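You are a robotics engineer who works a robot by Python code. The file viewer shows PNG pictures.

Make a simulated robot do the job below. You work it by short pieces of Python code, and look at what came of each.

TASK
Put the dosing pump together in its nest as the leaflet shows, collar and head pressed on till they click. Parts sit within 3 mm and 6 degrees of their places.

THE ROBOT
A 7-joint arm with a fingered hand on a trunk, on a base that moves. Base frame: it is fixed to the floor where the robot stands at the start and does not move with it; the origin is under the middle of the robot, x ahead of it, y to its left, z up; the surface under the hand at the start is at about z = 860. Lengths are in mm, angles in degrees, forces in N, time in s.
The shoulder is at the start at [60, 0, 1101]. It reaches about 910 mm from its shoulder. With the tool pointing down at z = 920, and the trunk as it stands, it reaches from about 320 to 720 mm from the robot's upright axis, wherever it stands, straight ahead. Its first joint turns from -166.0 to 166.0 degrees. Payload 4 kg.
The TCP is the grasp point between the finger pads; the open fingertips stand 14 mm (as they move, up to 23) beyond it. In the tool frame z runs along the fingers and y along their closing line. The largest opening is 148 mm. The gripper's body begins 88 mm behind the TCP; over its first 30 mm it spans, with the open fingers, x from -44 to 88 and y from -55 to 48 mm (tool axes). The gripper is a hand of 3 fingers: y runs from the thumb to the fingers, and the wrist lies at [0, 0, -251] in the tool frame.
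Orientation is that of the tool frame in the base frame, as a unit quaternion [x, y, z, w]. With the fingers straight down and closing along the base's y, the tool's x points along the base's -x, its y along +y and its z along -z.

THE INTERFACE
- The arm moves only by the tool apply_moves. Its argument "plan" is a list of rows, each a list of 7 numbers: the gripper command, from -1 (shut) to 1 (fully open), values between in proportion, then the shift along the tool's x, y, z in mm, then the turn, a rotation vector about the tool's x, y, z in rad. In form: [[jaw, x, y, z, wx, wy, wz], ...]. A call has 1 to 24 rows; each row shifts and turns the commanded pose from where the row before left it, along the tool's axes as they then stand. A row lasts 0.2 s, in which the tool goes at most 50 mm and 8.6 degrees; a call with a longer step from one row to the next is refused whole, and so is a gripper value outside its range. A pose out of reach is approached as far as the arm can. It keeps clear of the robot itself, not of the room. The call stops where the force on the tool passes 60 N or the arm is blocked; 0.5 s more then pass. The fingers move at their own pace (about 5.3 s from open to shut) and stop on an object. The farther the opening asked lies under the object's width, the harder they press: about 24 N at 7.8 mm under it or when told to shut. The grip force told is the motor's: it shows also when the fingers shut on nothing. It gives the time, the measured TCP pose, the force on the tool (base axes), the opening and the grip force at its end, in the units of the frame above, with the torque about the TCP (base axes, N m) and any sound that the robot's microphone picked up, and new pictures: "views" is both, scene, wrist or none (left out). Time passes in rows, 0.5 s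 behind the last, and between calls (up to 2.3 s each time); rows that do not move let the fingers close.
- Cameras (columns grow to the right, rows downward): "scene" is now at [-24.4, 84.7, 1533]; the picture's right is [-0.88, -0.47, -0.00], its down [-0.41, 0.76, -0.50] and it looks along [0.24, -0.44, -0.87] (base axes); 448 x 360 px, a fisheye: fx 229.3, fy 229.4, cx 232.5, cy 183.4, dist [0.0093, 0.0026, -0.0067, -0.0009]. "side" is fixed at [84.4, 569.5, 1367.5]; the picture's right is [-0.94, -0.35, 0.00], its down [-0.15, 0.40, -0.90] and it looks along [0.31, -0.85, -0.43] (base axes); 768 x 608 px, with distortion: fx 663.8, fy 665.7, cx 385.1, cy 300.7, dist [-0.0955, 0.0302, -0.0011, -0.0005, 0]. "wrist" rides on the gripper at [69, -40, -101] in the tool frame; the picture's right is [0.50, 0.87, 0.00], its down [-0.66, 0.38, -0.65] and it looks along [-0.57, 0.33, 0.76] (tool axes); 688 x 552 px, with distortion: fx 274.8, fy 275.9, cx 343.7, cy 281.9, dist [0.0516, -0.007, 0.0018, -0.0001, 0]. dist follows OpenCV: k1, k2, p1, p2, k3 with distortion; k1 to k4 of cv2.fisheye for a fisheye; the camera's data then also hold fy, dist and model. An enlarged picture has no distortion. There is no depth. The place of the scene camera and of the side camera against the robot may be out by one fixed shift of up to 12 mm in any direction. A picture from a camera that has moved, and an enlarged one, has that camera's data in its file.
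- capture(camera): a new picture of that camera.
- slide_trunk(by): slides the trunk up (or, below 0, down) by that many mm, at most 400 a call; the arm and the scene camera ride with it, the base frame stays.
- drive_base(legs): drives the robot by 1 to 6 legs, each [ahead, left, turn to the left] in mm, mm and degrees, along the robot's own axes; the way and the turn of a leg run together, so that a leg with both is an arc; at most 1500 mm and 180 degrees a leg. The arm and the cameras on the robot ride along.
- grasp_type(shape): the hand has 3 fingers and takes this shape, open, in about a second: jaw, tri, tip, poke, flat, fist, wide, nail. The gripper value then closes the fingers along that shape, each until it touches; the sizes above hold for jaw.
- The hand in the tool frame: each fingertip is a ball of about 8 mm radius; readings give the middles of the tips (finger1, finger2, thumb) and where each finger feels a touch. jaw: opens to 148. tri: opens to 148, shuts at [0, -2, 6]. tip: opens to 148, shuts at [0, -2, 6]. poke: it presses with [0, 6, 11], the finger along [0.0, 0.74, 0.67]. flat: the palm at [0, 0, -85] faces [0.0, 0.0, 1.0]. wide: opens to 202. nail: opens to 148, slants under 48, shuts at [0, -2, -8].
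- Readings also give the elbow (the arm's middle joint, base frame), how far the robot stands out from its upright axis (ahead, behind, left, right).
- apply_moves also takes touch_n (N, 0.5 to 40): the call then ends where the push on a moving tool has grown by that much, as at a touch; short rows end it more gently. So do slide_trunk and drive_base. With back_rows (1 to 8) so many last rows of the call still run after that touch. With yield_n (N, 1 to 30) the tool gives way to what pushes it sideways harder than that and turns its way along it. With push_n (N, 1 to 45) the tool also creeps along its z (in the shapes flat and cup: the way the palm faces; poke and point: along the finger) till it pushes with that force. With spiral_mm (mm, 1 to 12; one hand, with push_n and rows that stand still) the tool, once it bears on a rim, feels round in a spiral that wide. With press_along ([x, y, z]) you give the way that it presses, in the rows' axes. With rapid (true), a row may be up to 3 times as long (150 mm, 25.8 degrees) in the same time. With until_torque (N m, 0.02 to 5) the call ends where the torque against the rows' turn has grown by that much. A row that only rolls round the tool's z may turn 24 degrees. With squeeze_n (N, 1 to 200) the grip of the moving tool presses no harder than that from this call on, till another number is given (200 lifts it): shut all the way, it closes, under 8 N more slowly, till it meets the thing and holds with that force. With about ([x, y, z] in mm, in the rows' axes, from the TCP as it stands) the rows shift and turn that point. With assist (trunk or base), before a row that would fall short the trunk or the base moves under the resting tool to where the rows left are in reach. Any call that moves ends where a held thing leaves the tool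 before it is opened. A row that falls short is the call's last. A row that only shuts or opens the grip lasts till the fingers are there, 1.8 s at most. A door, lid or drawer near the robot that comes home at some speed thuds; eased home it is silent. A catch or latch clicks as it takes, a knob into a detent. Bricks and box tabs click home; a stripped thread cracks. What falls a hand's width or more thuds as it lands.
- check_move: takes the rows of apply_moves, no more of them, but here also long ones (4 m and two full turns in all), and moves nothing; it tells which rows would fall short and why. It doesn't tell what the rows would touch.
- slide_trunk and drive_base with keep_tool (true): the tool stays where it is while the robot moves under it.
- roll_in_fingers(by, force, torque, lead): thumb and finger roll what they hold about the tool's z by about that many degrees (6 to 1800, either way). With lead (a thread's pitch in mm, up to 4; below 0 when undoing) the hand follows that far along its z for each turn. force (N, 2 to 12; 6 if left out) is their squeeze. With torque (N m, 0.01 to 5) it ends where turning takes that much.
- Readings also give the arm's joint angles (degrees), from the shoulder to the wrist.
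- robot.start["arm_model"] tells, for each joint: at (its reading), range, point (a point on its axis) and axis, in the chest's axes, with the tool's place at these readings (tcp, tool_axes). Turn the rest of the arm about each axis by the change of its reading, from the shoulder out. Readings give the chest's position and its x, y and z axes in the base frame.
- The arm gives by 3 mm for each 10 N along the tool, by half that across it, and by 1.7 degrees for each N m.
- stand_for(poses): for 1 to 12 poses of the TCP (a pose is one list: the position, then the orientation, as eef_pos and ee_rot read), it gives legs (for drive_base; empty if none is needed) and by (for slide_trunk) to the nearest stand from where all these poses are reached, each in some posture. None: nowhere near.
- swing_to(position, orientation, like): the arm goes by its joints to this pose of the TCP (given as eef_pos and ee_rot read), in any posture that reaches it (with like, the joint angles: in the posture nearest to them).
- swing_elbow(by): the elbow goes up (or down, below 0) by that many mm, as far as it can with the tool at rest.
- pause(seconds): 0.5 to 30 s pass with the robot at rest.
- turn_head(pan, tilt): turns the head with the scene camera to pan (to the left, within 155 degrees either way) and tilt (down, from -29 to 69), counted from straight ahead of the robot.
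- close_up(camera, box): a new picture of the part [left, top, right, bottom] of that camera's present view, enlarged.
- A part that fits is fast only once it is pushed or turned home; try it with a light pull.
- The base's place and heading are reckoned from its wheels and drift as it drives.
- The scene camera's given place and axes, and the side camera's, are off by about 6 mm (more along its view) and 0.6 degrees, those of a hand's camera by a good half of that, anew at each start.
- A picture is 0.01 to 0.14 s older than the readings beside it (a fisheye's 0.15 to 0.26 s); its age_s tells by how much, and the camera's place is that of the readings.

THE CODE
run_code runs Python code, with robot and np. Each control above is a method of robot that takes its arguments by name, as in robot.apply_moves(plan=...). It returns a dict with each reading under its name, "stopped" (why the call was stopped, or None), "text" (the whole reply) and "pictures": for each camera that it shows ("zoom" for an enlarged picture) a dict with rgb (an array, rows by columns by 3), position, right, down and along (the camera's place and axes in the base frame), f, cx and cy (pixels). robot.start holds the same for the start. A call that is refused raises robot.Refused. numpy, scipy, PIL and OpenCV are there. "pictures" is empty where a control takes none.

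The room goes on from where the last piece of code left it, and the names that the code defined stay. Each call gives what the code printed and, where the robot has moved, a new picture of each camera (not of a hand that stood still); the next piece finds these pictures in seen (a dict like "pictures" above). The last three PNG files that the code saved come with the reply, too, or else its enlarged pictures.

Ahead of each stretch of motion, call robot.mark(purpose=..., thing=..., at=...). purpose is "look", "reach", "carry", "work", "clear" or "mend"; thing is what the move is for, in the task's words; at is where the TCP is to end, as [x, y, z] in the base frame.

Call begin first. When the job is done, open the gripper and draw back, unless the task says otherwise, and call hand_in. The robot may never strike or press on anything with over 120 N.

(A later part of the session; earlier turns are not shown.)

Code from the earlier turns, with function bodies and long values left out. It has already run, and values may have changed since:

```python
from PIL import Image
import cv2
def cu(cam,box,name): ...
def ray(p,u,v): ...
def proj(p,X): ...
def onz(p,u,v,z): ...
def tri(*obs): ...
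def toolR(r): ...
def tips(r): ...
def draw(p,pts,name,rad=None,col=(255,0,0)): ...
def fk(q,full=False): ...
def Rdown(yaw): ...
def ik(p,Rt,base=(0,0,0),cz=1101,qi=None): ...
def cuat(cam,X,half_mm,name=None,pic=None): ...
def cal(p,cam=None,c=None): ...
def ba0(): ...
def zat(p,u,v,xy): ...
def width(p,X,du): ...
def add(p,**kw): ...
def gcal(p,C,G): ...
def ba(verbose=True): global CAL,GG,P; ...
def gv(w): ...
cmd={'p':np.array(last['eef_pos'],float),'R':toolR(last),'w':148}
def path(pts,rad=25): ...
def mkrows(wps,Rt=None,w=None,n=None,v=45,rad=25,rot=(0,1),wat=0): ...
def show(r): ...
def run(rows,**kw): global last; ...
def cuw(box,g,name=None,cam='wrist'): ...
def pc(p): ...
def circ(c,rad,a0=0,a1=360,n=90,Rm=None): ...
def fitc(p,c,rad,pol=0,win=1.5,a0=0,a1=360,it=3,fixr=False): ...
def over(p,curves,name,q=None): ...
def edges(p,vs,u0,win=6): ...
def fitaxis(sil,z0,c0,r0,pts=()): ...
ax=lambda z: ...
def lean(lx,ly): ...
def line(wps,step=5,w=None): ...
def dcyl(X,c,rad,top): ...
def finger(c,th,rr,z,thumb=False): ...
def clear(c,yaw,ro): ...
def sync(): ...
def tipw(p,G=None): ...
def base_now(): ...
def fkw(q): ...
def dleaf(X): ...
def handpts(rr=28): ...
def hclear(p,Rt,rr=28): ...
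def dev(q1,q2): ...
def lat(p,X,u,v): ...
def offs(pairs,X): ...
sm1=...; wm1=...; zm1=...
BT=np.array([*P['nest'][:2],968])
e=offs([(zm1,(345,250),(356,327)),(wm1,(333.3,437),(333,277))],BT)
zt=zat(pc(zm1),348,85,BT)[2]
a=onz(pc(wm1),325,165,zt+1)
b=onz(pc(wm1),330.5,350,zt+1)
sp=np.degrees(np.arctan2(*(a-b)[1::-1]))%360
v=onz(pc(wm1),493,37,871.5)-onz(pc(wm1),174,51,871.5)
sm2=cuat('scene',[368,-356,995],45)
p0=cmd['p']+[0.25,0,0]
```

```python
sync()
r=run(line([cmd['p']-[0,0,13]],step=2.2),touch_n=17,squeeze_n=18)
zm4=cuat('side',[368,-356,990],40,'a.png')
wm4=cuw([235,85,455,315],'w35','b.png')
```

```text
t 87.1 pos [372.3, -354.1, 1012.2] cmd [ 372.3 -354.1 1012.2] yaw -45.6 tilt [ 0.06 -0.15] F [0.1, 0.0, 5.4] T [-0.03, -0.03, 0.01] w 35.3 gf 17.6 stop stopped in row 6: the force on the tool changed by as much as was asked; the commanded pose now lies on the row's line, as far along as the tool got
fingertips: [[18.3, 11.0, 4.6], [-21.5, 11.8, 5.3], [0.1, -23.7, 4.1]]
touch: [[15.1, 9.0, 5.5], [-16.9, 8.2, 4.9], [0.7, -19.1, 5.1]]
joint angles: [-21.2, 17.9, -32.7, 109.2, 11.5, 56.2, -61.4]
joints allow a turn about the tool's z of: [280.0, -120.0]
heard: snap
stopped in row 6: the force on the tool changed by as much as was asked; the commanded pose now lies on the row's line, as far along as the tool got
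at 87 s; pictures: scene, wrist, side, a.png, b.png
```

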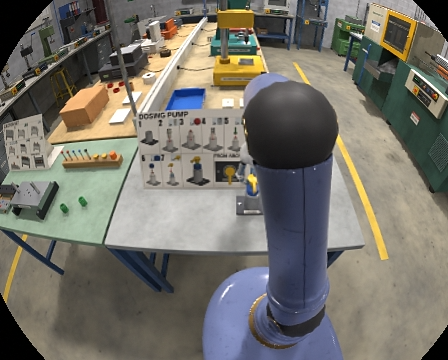

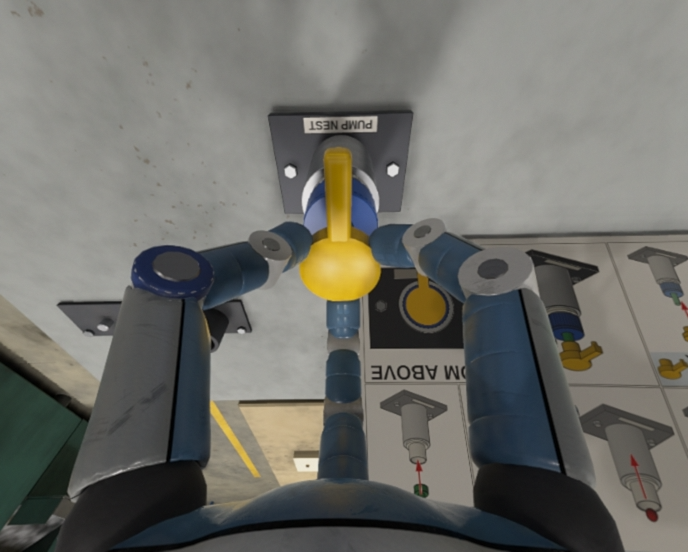

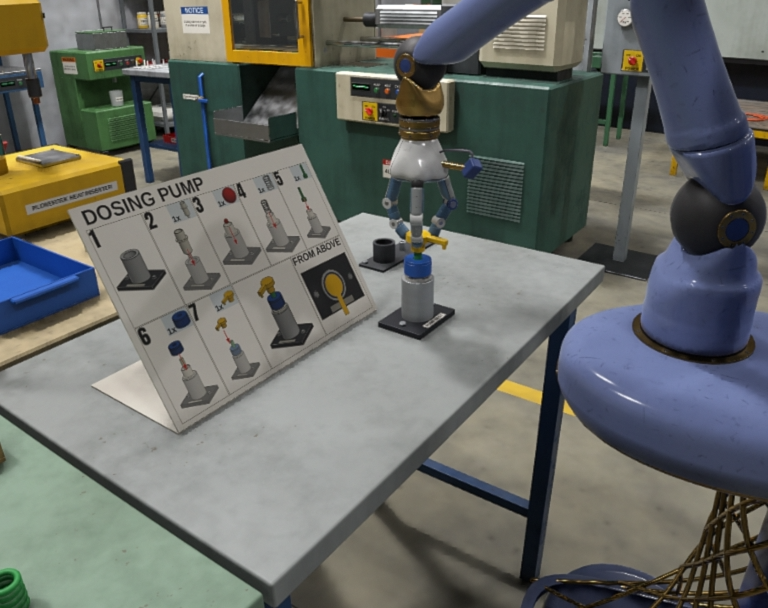

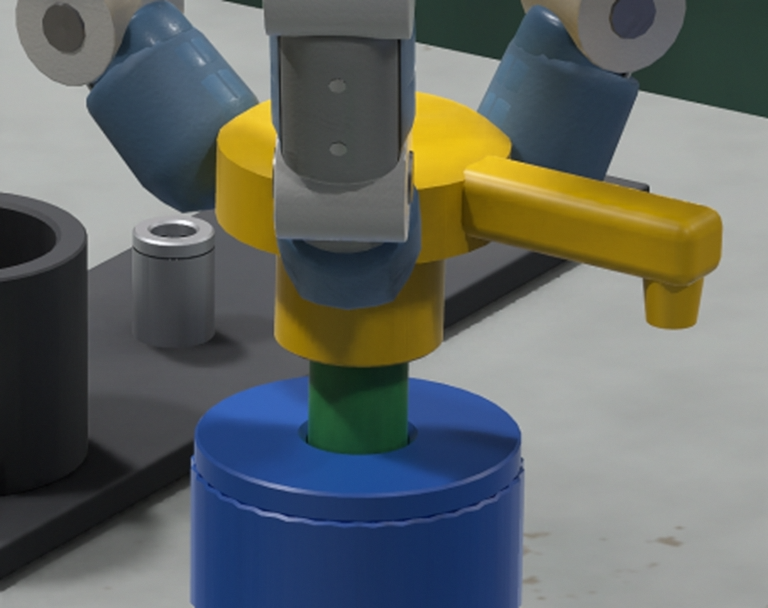

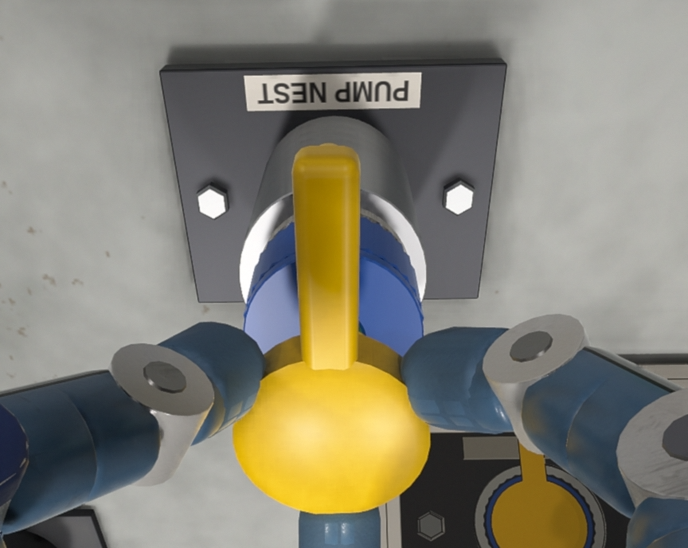

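```python
sync()
robot.mark(purpose='work',thing='head',at=[372.3,-354.1,1016])
r=run(line([cmd['p']+[0,0,5.5]],step=2))
zm5=cuat('side',[368,-356,980],50,'a.png')
print('hub',zat(pc(zm4),358,336,BT),'collar',zat(pc(zm4),358,435,BT))
```

```text
t 87.9 pos [370.9, -353.9, 1016.1] cmd [ 372.3 -354.1 1017.7] yaw -45.6 tilt [ 0.06 -0.15] F [0.0, -1.1, 0.0] T [-0.04, 0.01, -0.01] w 35.0 gf 17.8 stop None
fingertips: [[18.3, 11.0, 4.6], [-21.5, 11.8, 5.3], [0.1, -23.7, 4.1]]
touch: [[15.3, 9.3, 4.7], [-17.2, 9.2, 5.1], [0.3, -18.5, 4.9]]
joint angles: [-21.4, 17.3, -32.8, 109.0, 11.0, 56.8, -61.0]
joints allow a turn about the tool's z of: [280.0, -120.0]
hub [ 371.64 -356.07  985.78] collar [ 371.43 -356.13  971.81]
at 88 s; pictures: scene, wrist, side, a.png
```

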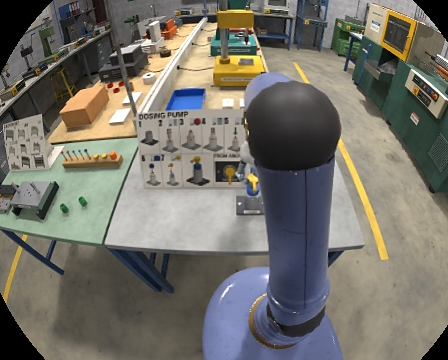

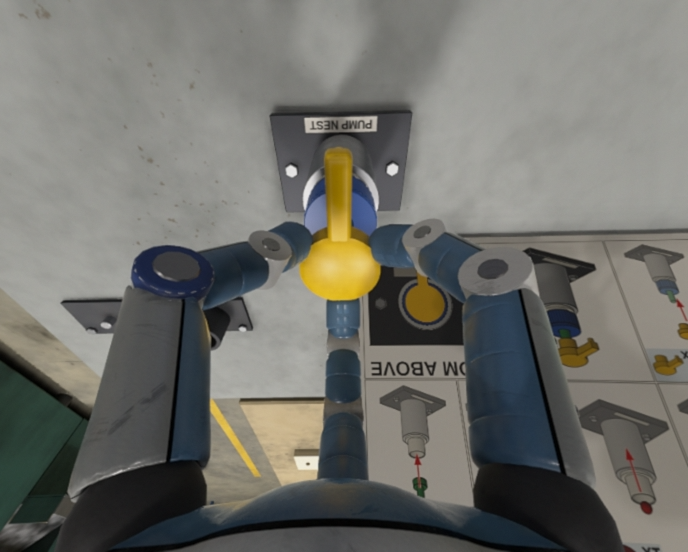

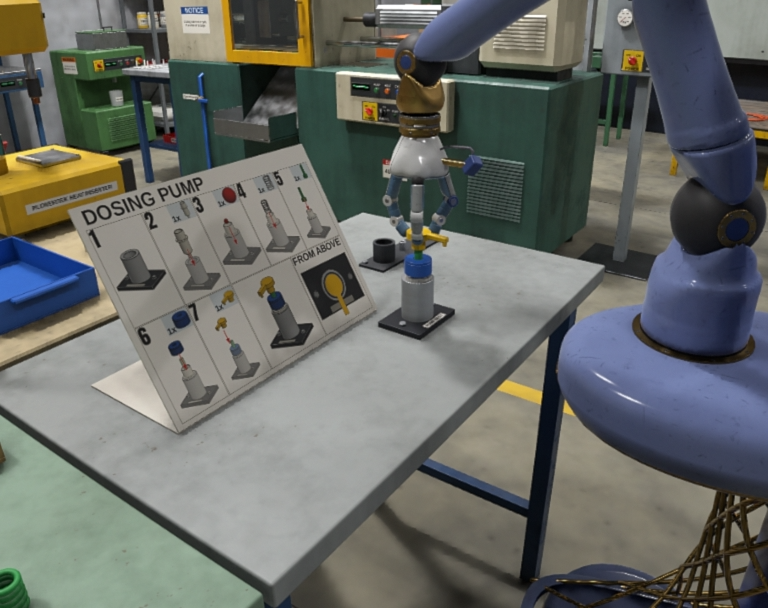

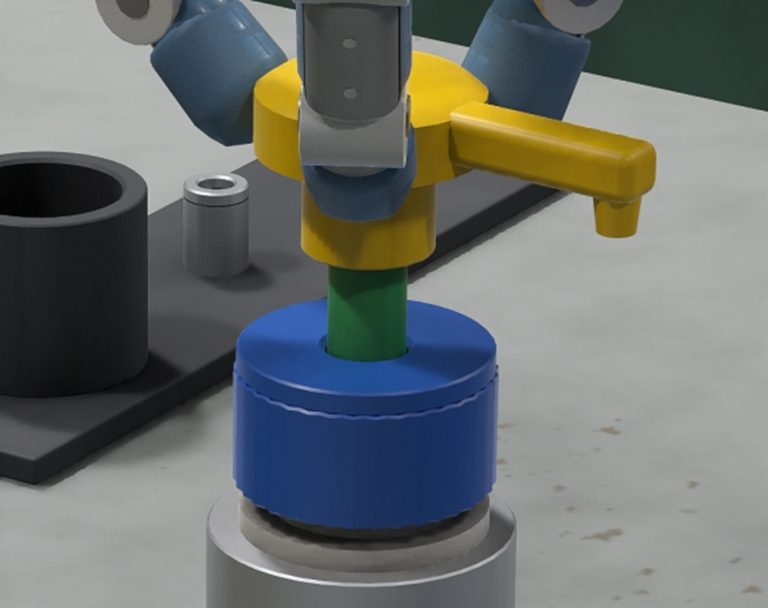

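```python
r=run(line([cmd['p']+[0,0,16]],step=4),touch_n=4)
zm6=cuat('side',[368,-356,980],50,'a.png')
```

```text
t 89.3 pos [372.2, -353.8, 1030.0] cmd [ 372.3 -354.1 1033.7] yaw -45.6 tilt [ 0.06 -0.15] F [-0.2, -0.1, -1.6] T [-0.07, -0.01, -0.01] w 35.5 gf 18.0 stop None
fingertips: [[18.3, 11.0, 4.6], [-21.5, 11.8, 5.3], [0.1, -23.7, 4.1]]
touch: [[15.2, 9.6, 4.6], [-17.3, 9.0, 5.5], [0.4, -19.9, 4.7]]
joint angles: [-21.7, 16.3, -32.9, 107.3, 10.2, 59.3, -60.2]
joints allow a turn about the tool's z of: [280.0, -120.0]
at 89 s; pictures: scene, wrist, side, a.png
```

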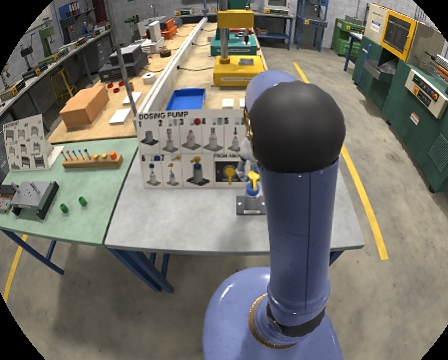

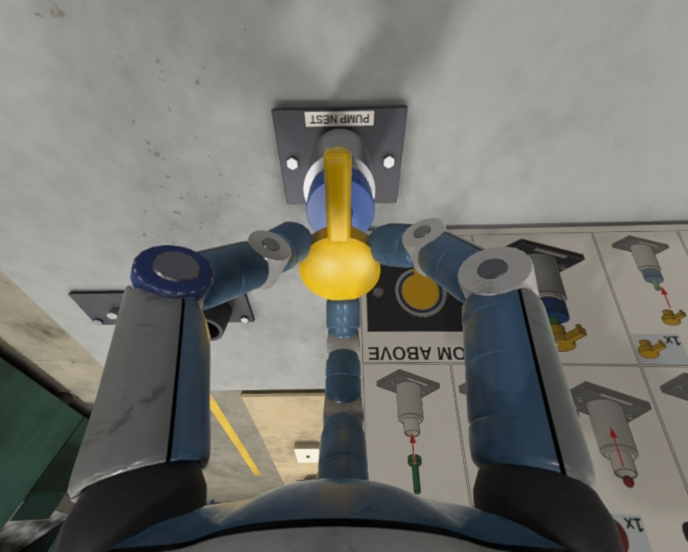

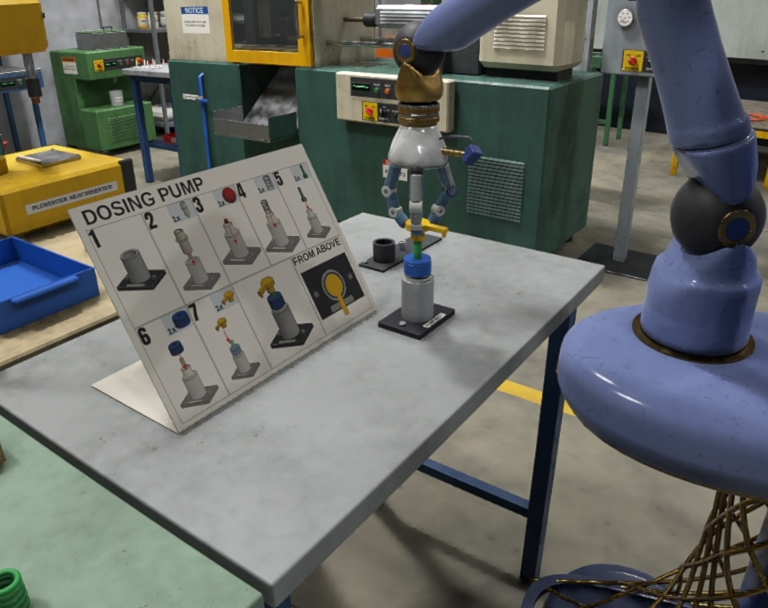

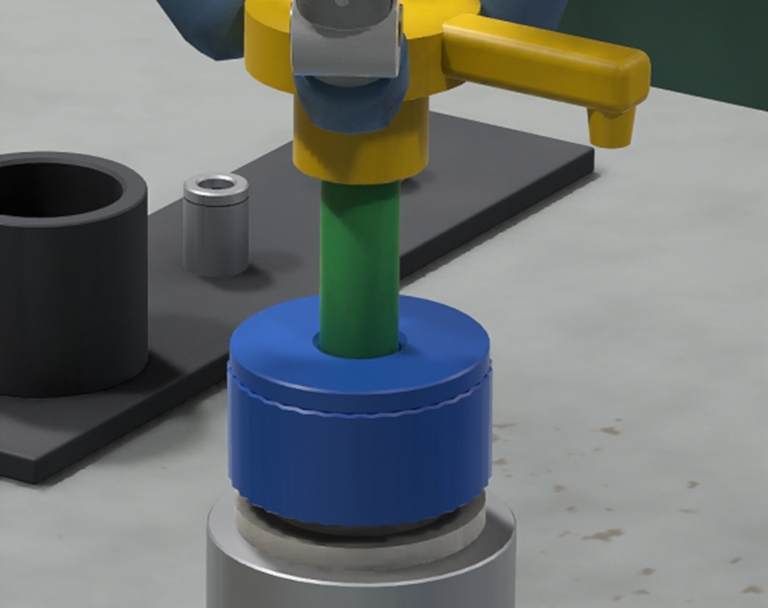

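```python
print('hub',zat(pc(zm6),360.5,161,BT))
robot.mark(purpose='work',thing='head',at=[372,-354.5,1012.5])
r=run(line([cmd['p']+[-0.3,0,-22]],step=4.4),touch_n=3)
zm7=cuat('side',[368,-356,980],50,'a.png')
wm7=cuw([235,85,455,315],'w36','b.png')
```

```text
hub [ 372.3  -355.86 1004.52]
t 91.3 pos [372.1, -353.8, 1013.1] cmd [ 372.1 -353.8 1013.1] yaw -45.6 tilt [ 0.06 -0.15] F [-0.5, -1.2, 1.8] T [-0.01, 0.0, 0.0] w 35.0 gf 18.0 stop stopped in row 6: the force on the tool changed by as much as was asked; the commanded pose now lies on the row's line, as far along as the tool got
fingertips: [[18.3, 11.0, 4.6], [-21.5, 11.8, 5.3], [-0.4, -24.2, 4.9]]
touch: [[14.7, 8.8, 4.7], [-18.5, 9.2, 4.7], [0.7, -20.2, 5.2]]
joint angles: [-20.8, 17.9, -32.2, 109.0, 11.3, 56.3, -61.3]
joints allow a turn about the tool's z of: [280.0, -120.0]
stopped in row 6: the force on the tool changed by as much as was asked; the commanded pose now lies on the row's line, as far along as the tool got
at 91 s; pictures: scene, wrist, side, a.png, b.png
```

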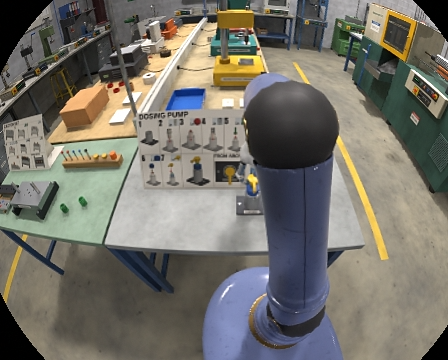

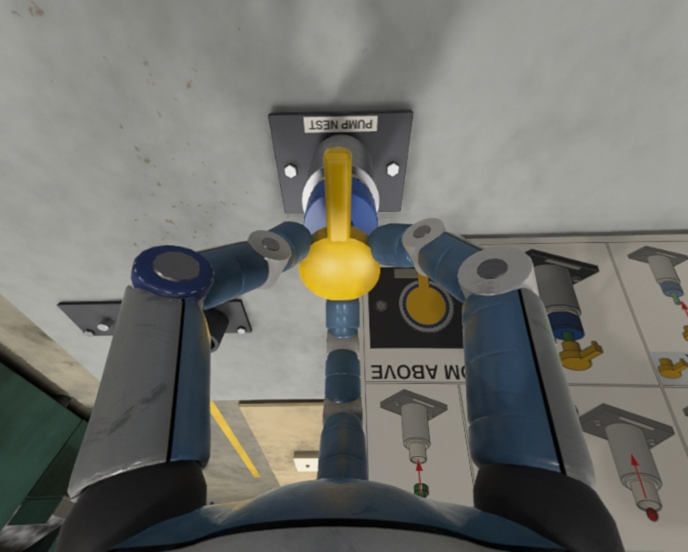

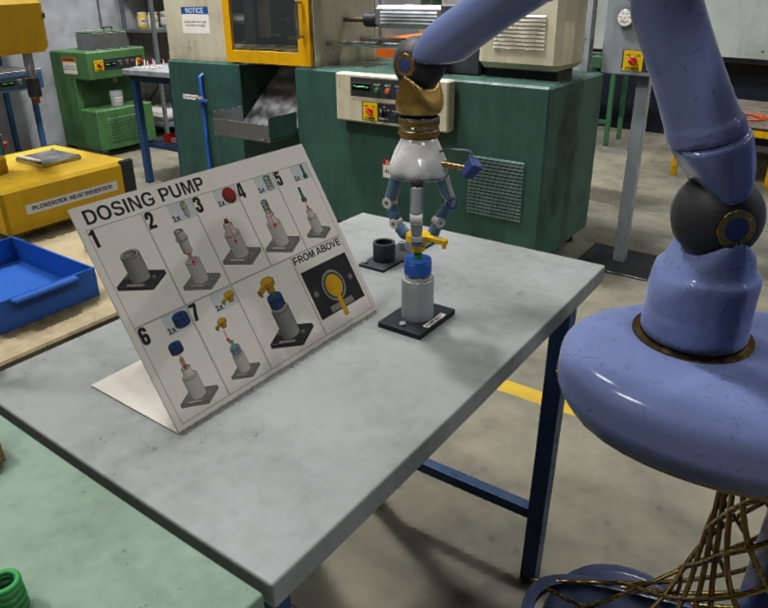

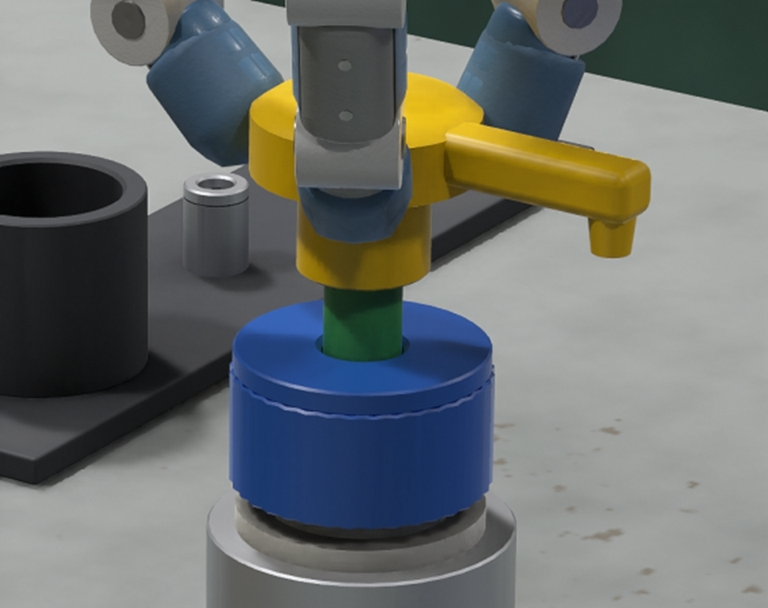

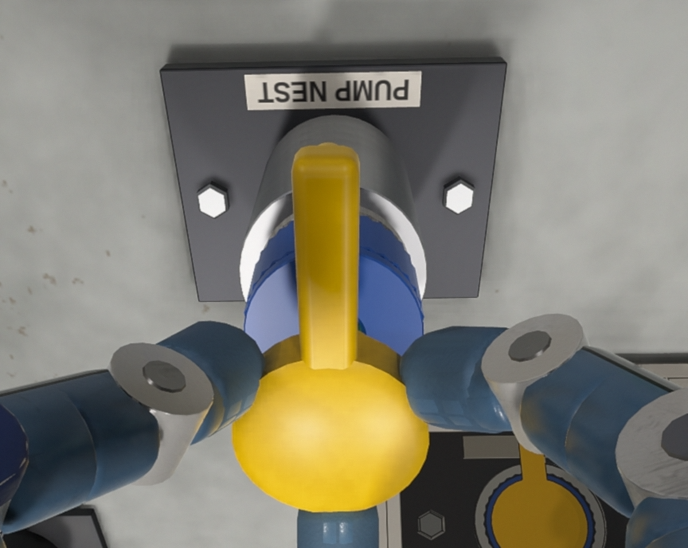

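```python
sync()
robot.mark(purpose='clear',thing='head',at=[345,-370,1125])
rows=[[gv(56),0,0,0,0,0,0]]+mkrows([cmd['p']+[0,0,65],[345,-370,1125]],w=100,rad=25)
r=run(rows,squeeze_n=200)
zq=cuat('side',[365,-356,960],75,'a.png')
wq=cuw([235,60,475,260],'w37','b.png')
sq=cuat('scene',[365,-356,960],75);sq['g']='s1'
Image.fromarray(cv2.resize(sq['rgb'],None,fx=2,fy=2,interpolation=cv2.INTER_CUBIC)).save('c.png')
```

```text
t 94.0 pos [345.1, -368.8, 1124.1] cmd [ 345. -370. 1125.] yaw -45.6 tilt [ 0.11 -0.04] F [0.1, -0.4, 0.3] T [-0.02, 0.02, -0.01] w 96.8 gf 0.0 stop None
fingertips: [[49.9, 29.1, 4.9], [-50.6, 28.8, 5.8], [0.1, -57.9, 5.7]]
joint angles: [-21.7, 6.1, -33.3, 101.7, 3.5, 73.2, -57.2]
joints allow a turn about the tool's z of: [280.0, -110.0]
at 94 s; pictures: scene, wrist, side, a.png, b.png, c.png
```

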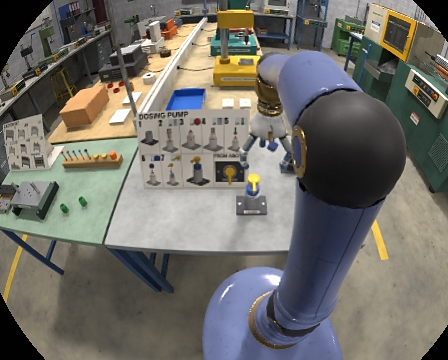

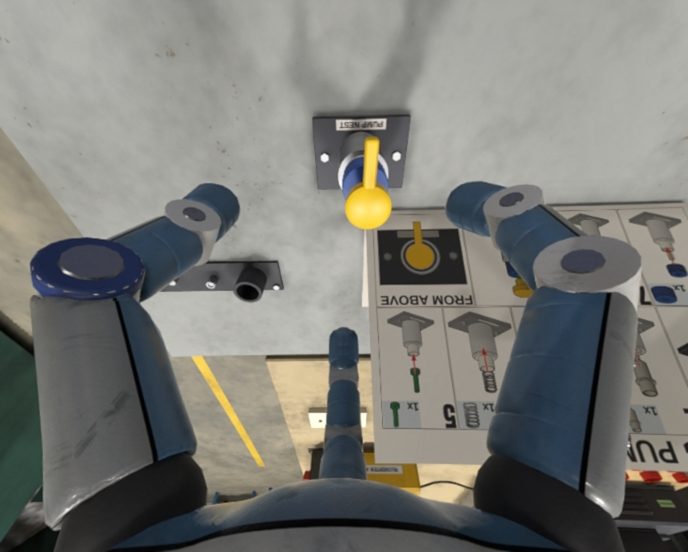

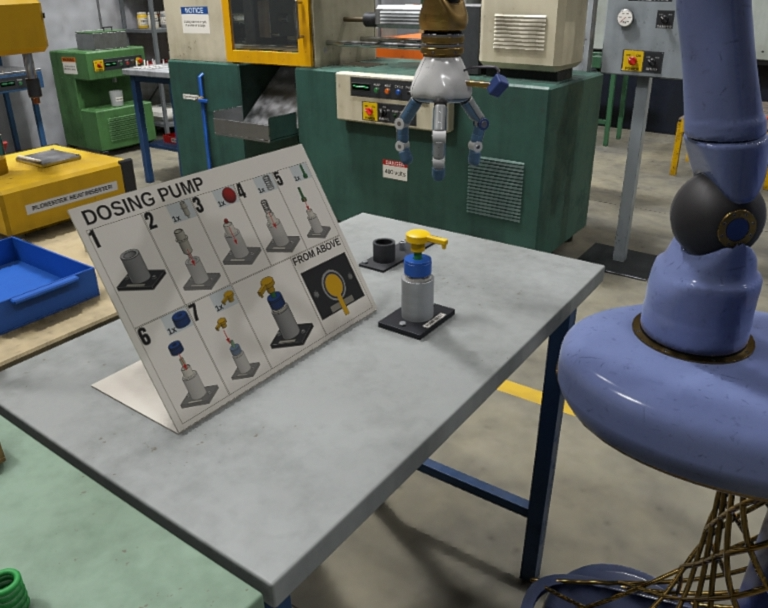

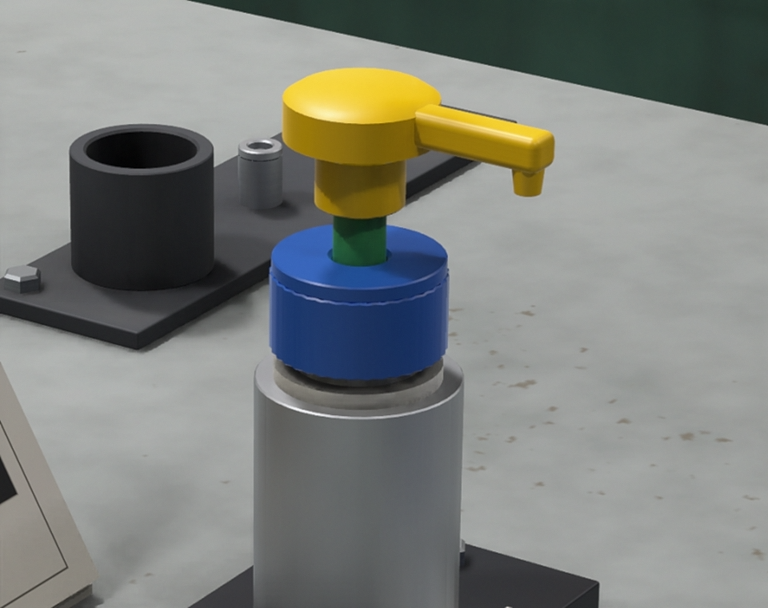

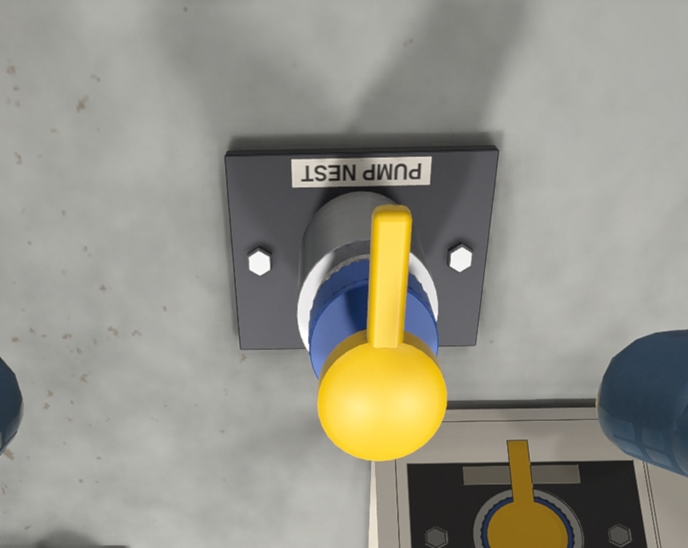

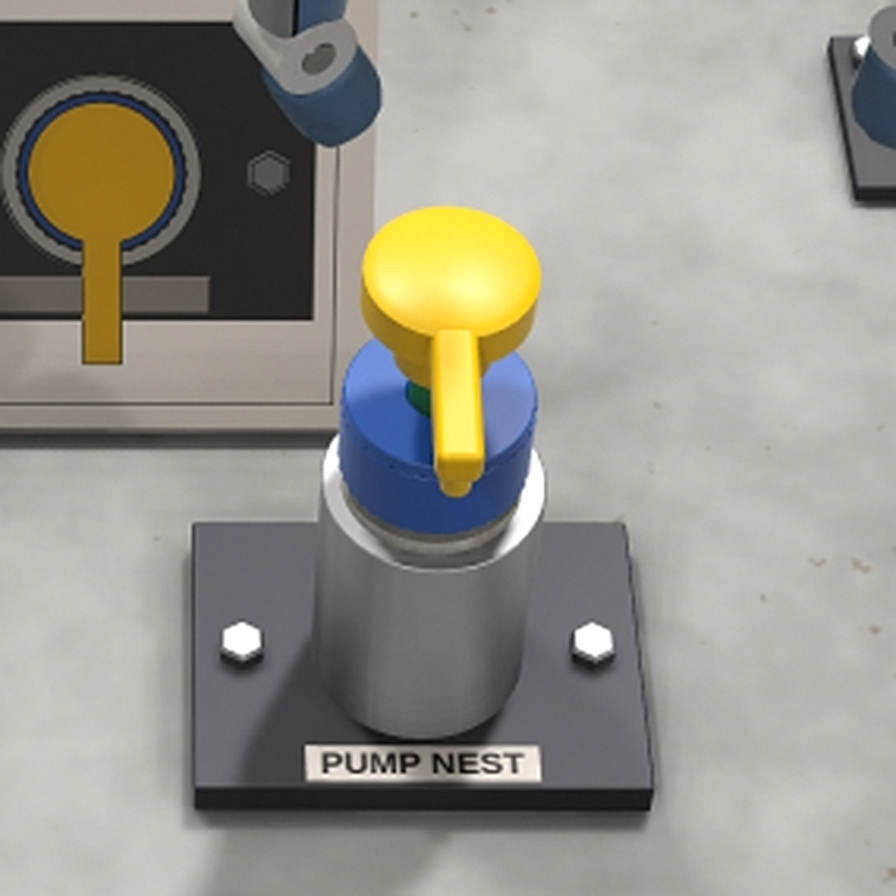

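```python
a=onz(pc(wq),392,218,1013);b=onz(pc(wq),385.5,338,1013)
v=onz(pc(wq),499,150,871.5)-onz(pc(wq),224,156,871.5)
print('spout',np.degrees(np.arctan2(*(a-b)[1::-1]))%360,'wanted',np.degrees(np.arctan2(v[1],v[0]))+90)
print('head centre',tri((pc(zq),362,98),(pc(wq),382,401),(pc(sq),452/2,274/2)),'nest',P['nest'])
```

```text
spout 164.50387319086886 wanted 165.2030736720037
head centre (array([ 370.55, -355.68, 1012.47]), array([0.95, 0.46, 0.69])) nest [ 371.14 -356.22  939.98]
at 94 s; pictures: none, as the robot has not moved
```

Request:
hand_in()

```text
Handed in.
```

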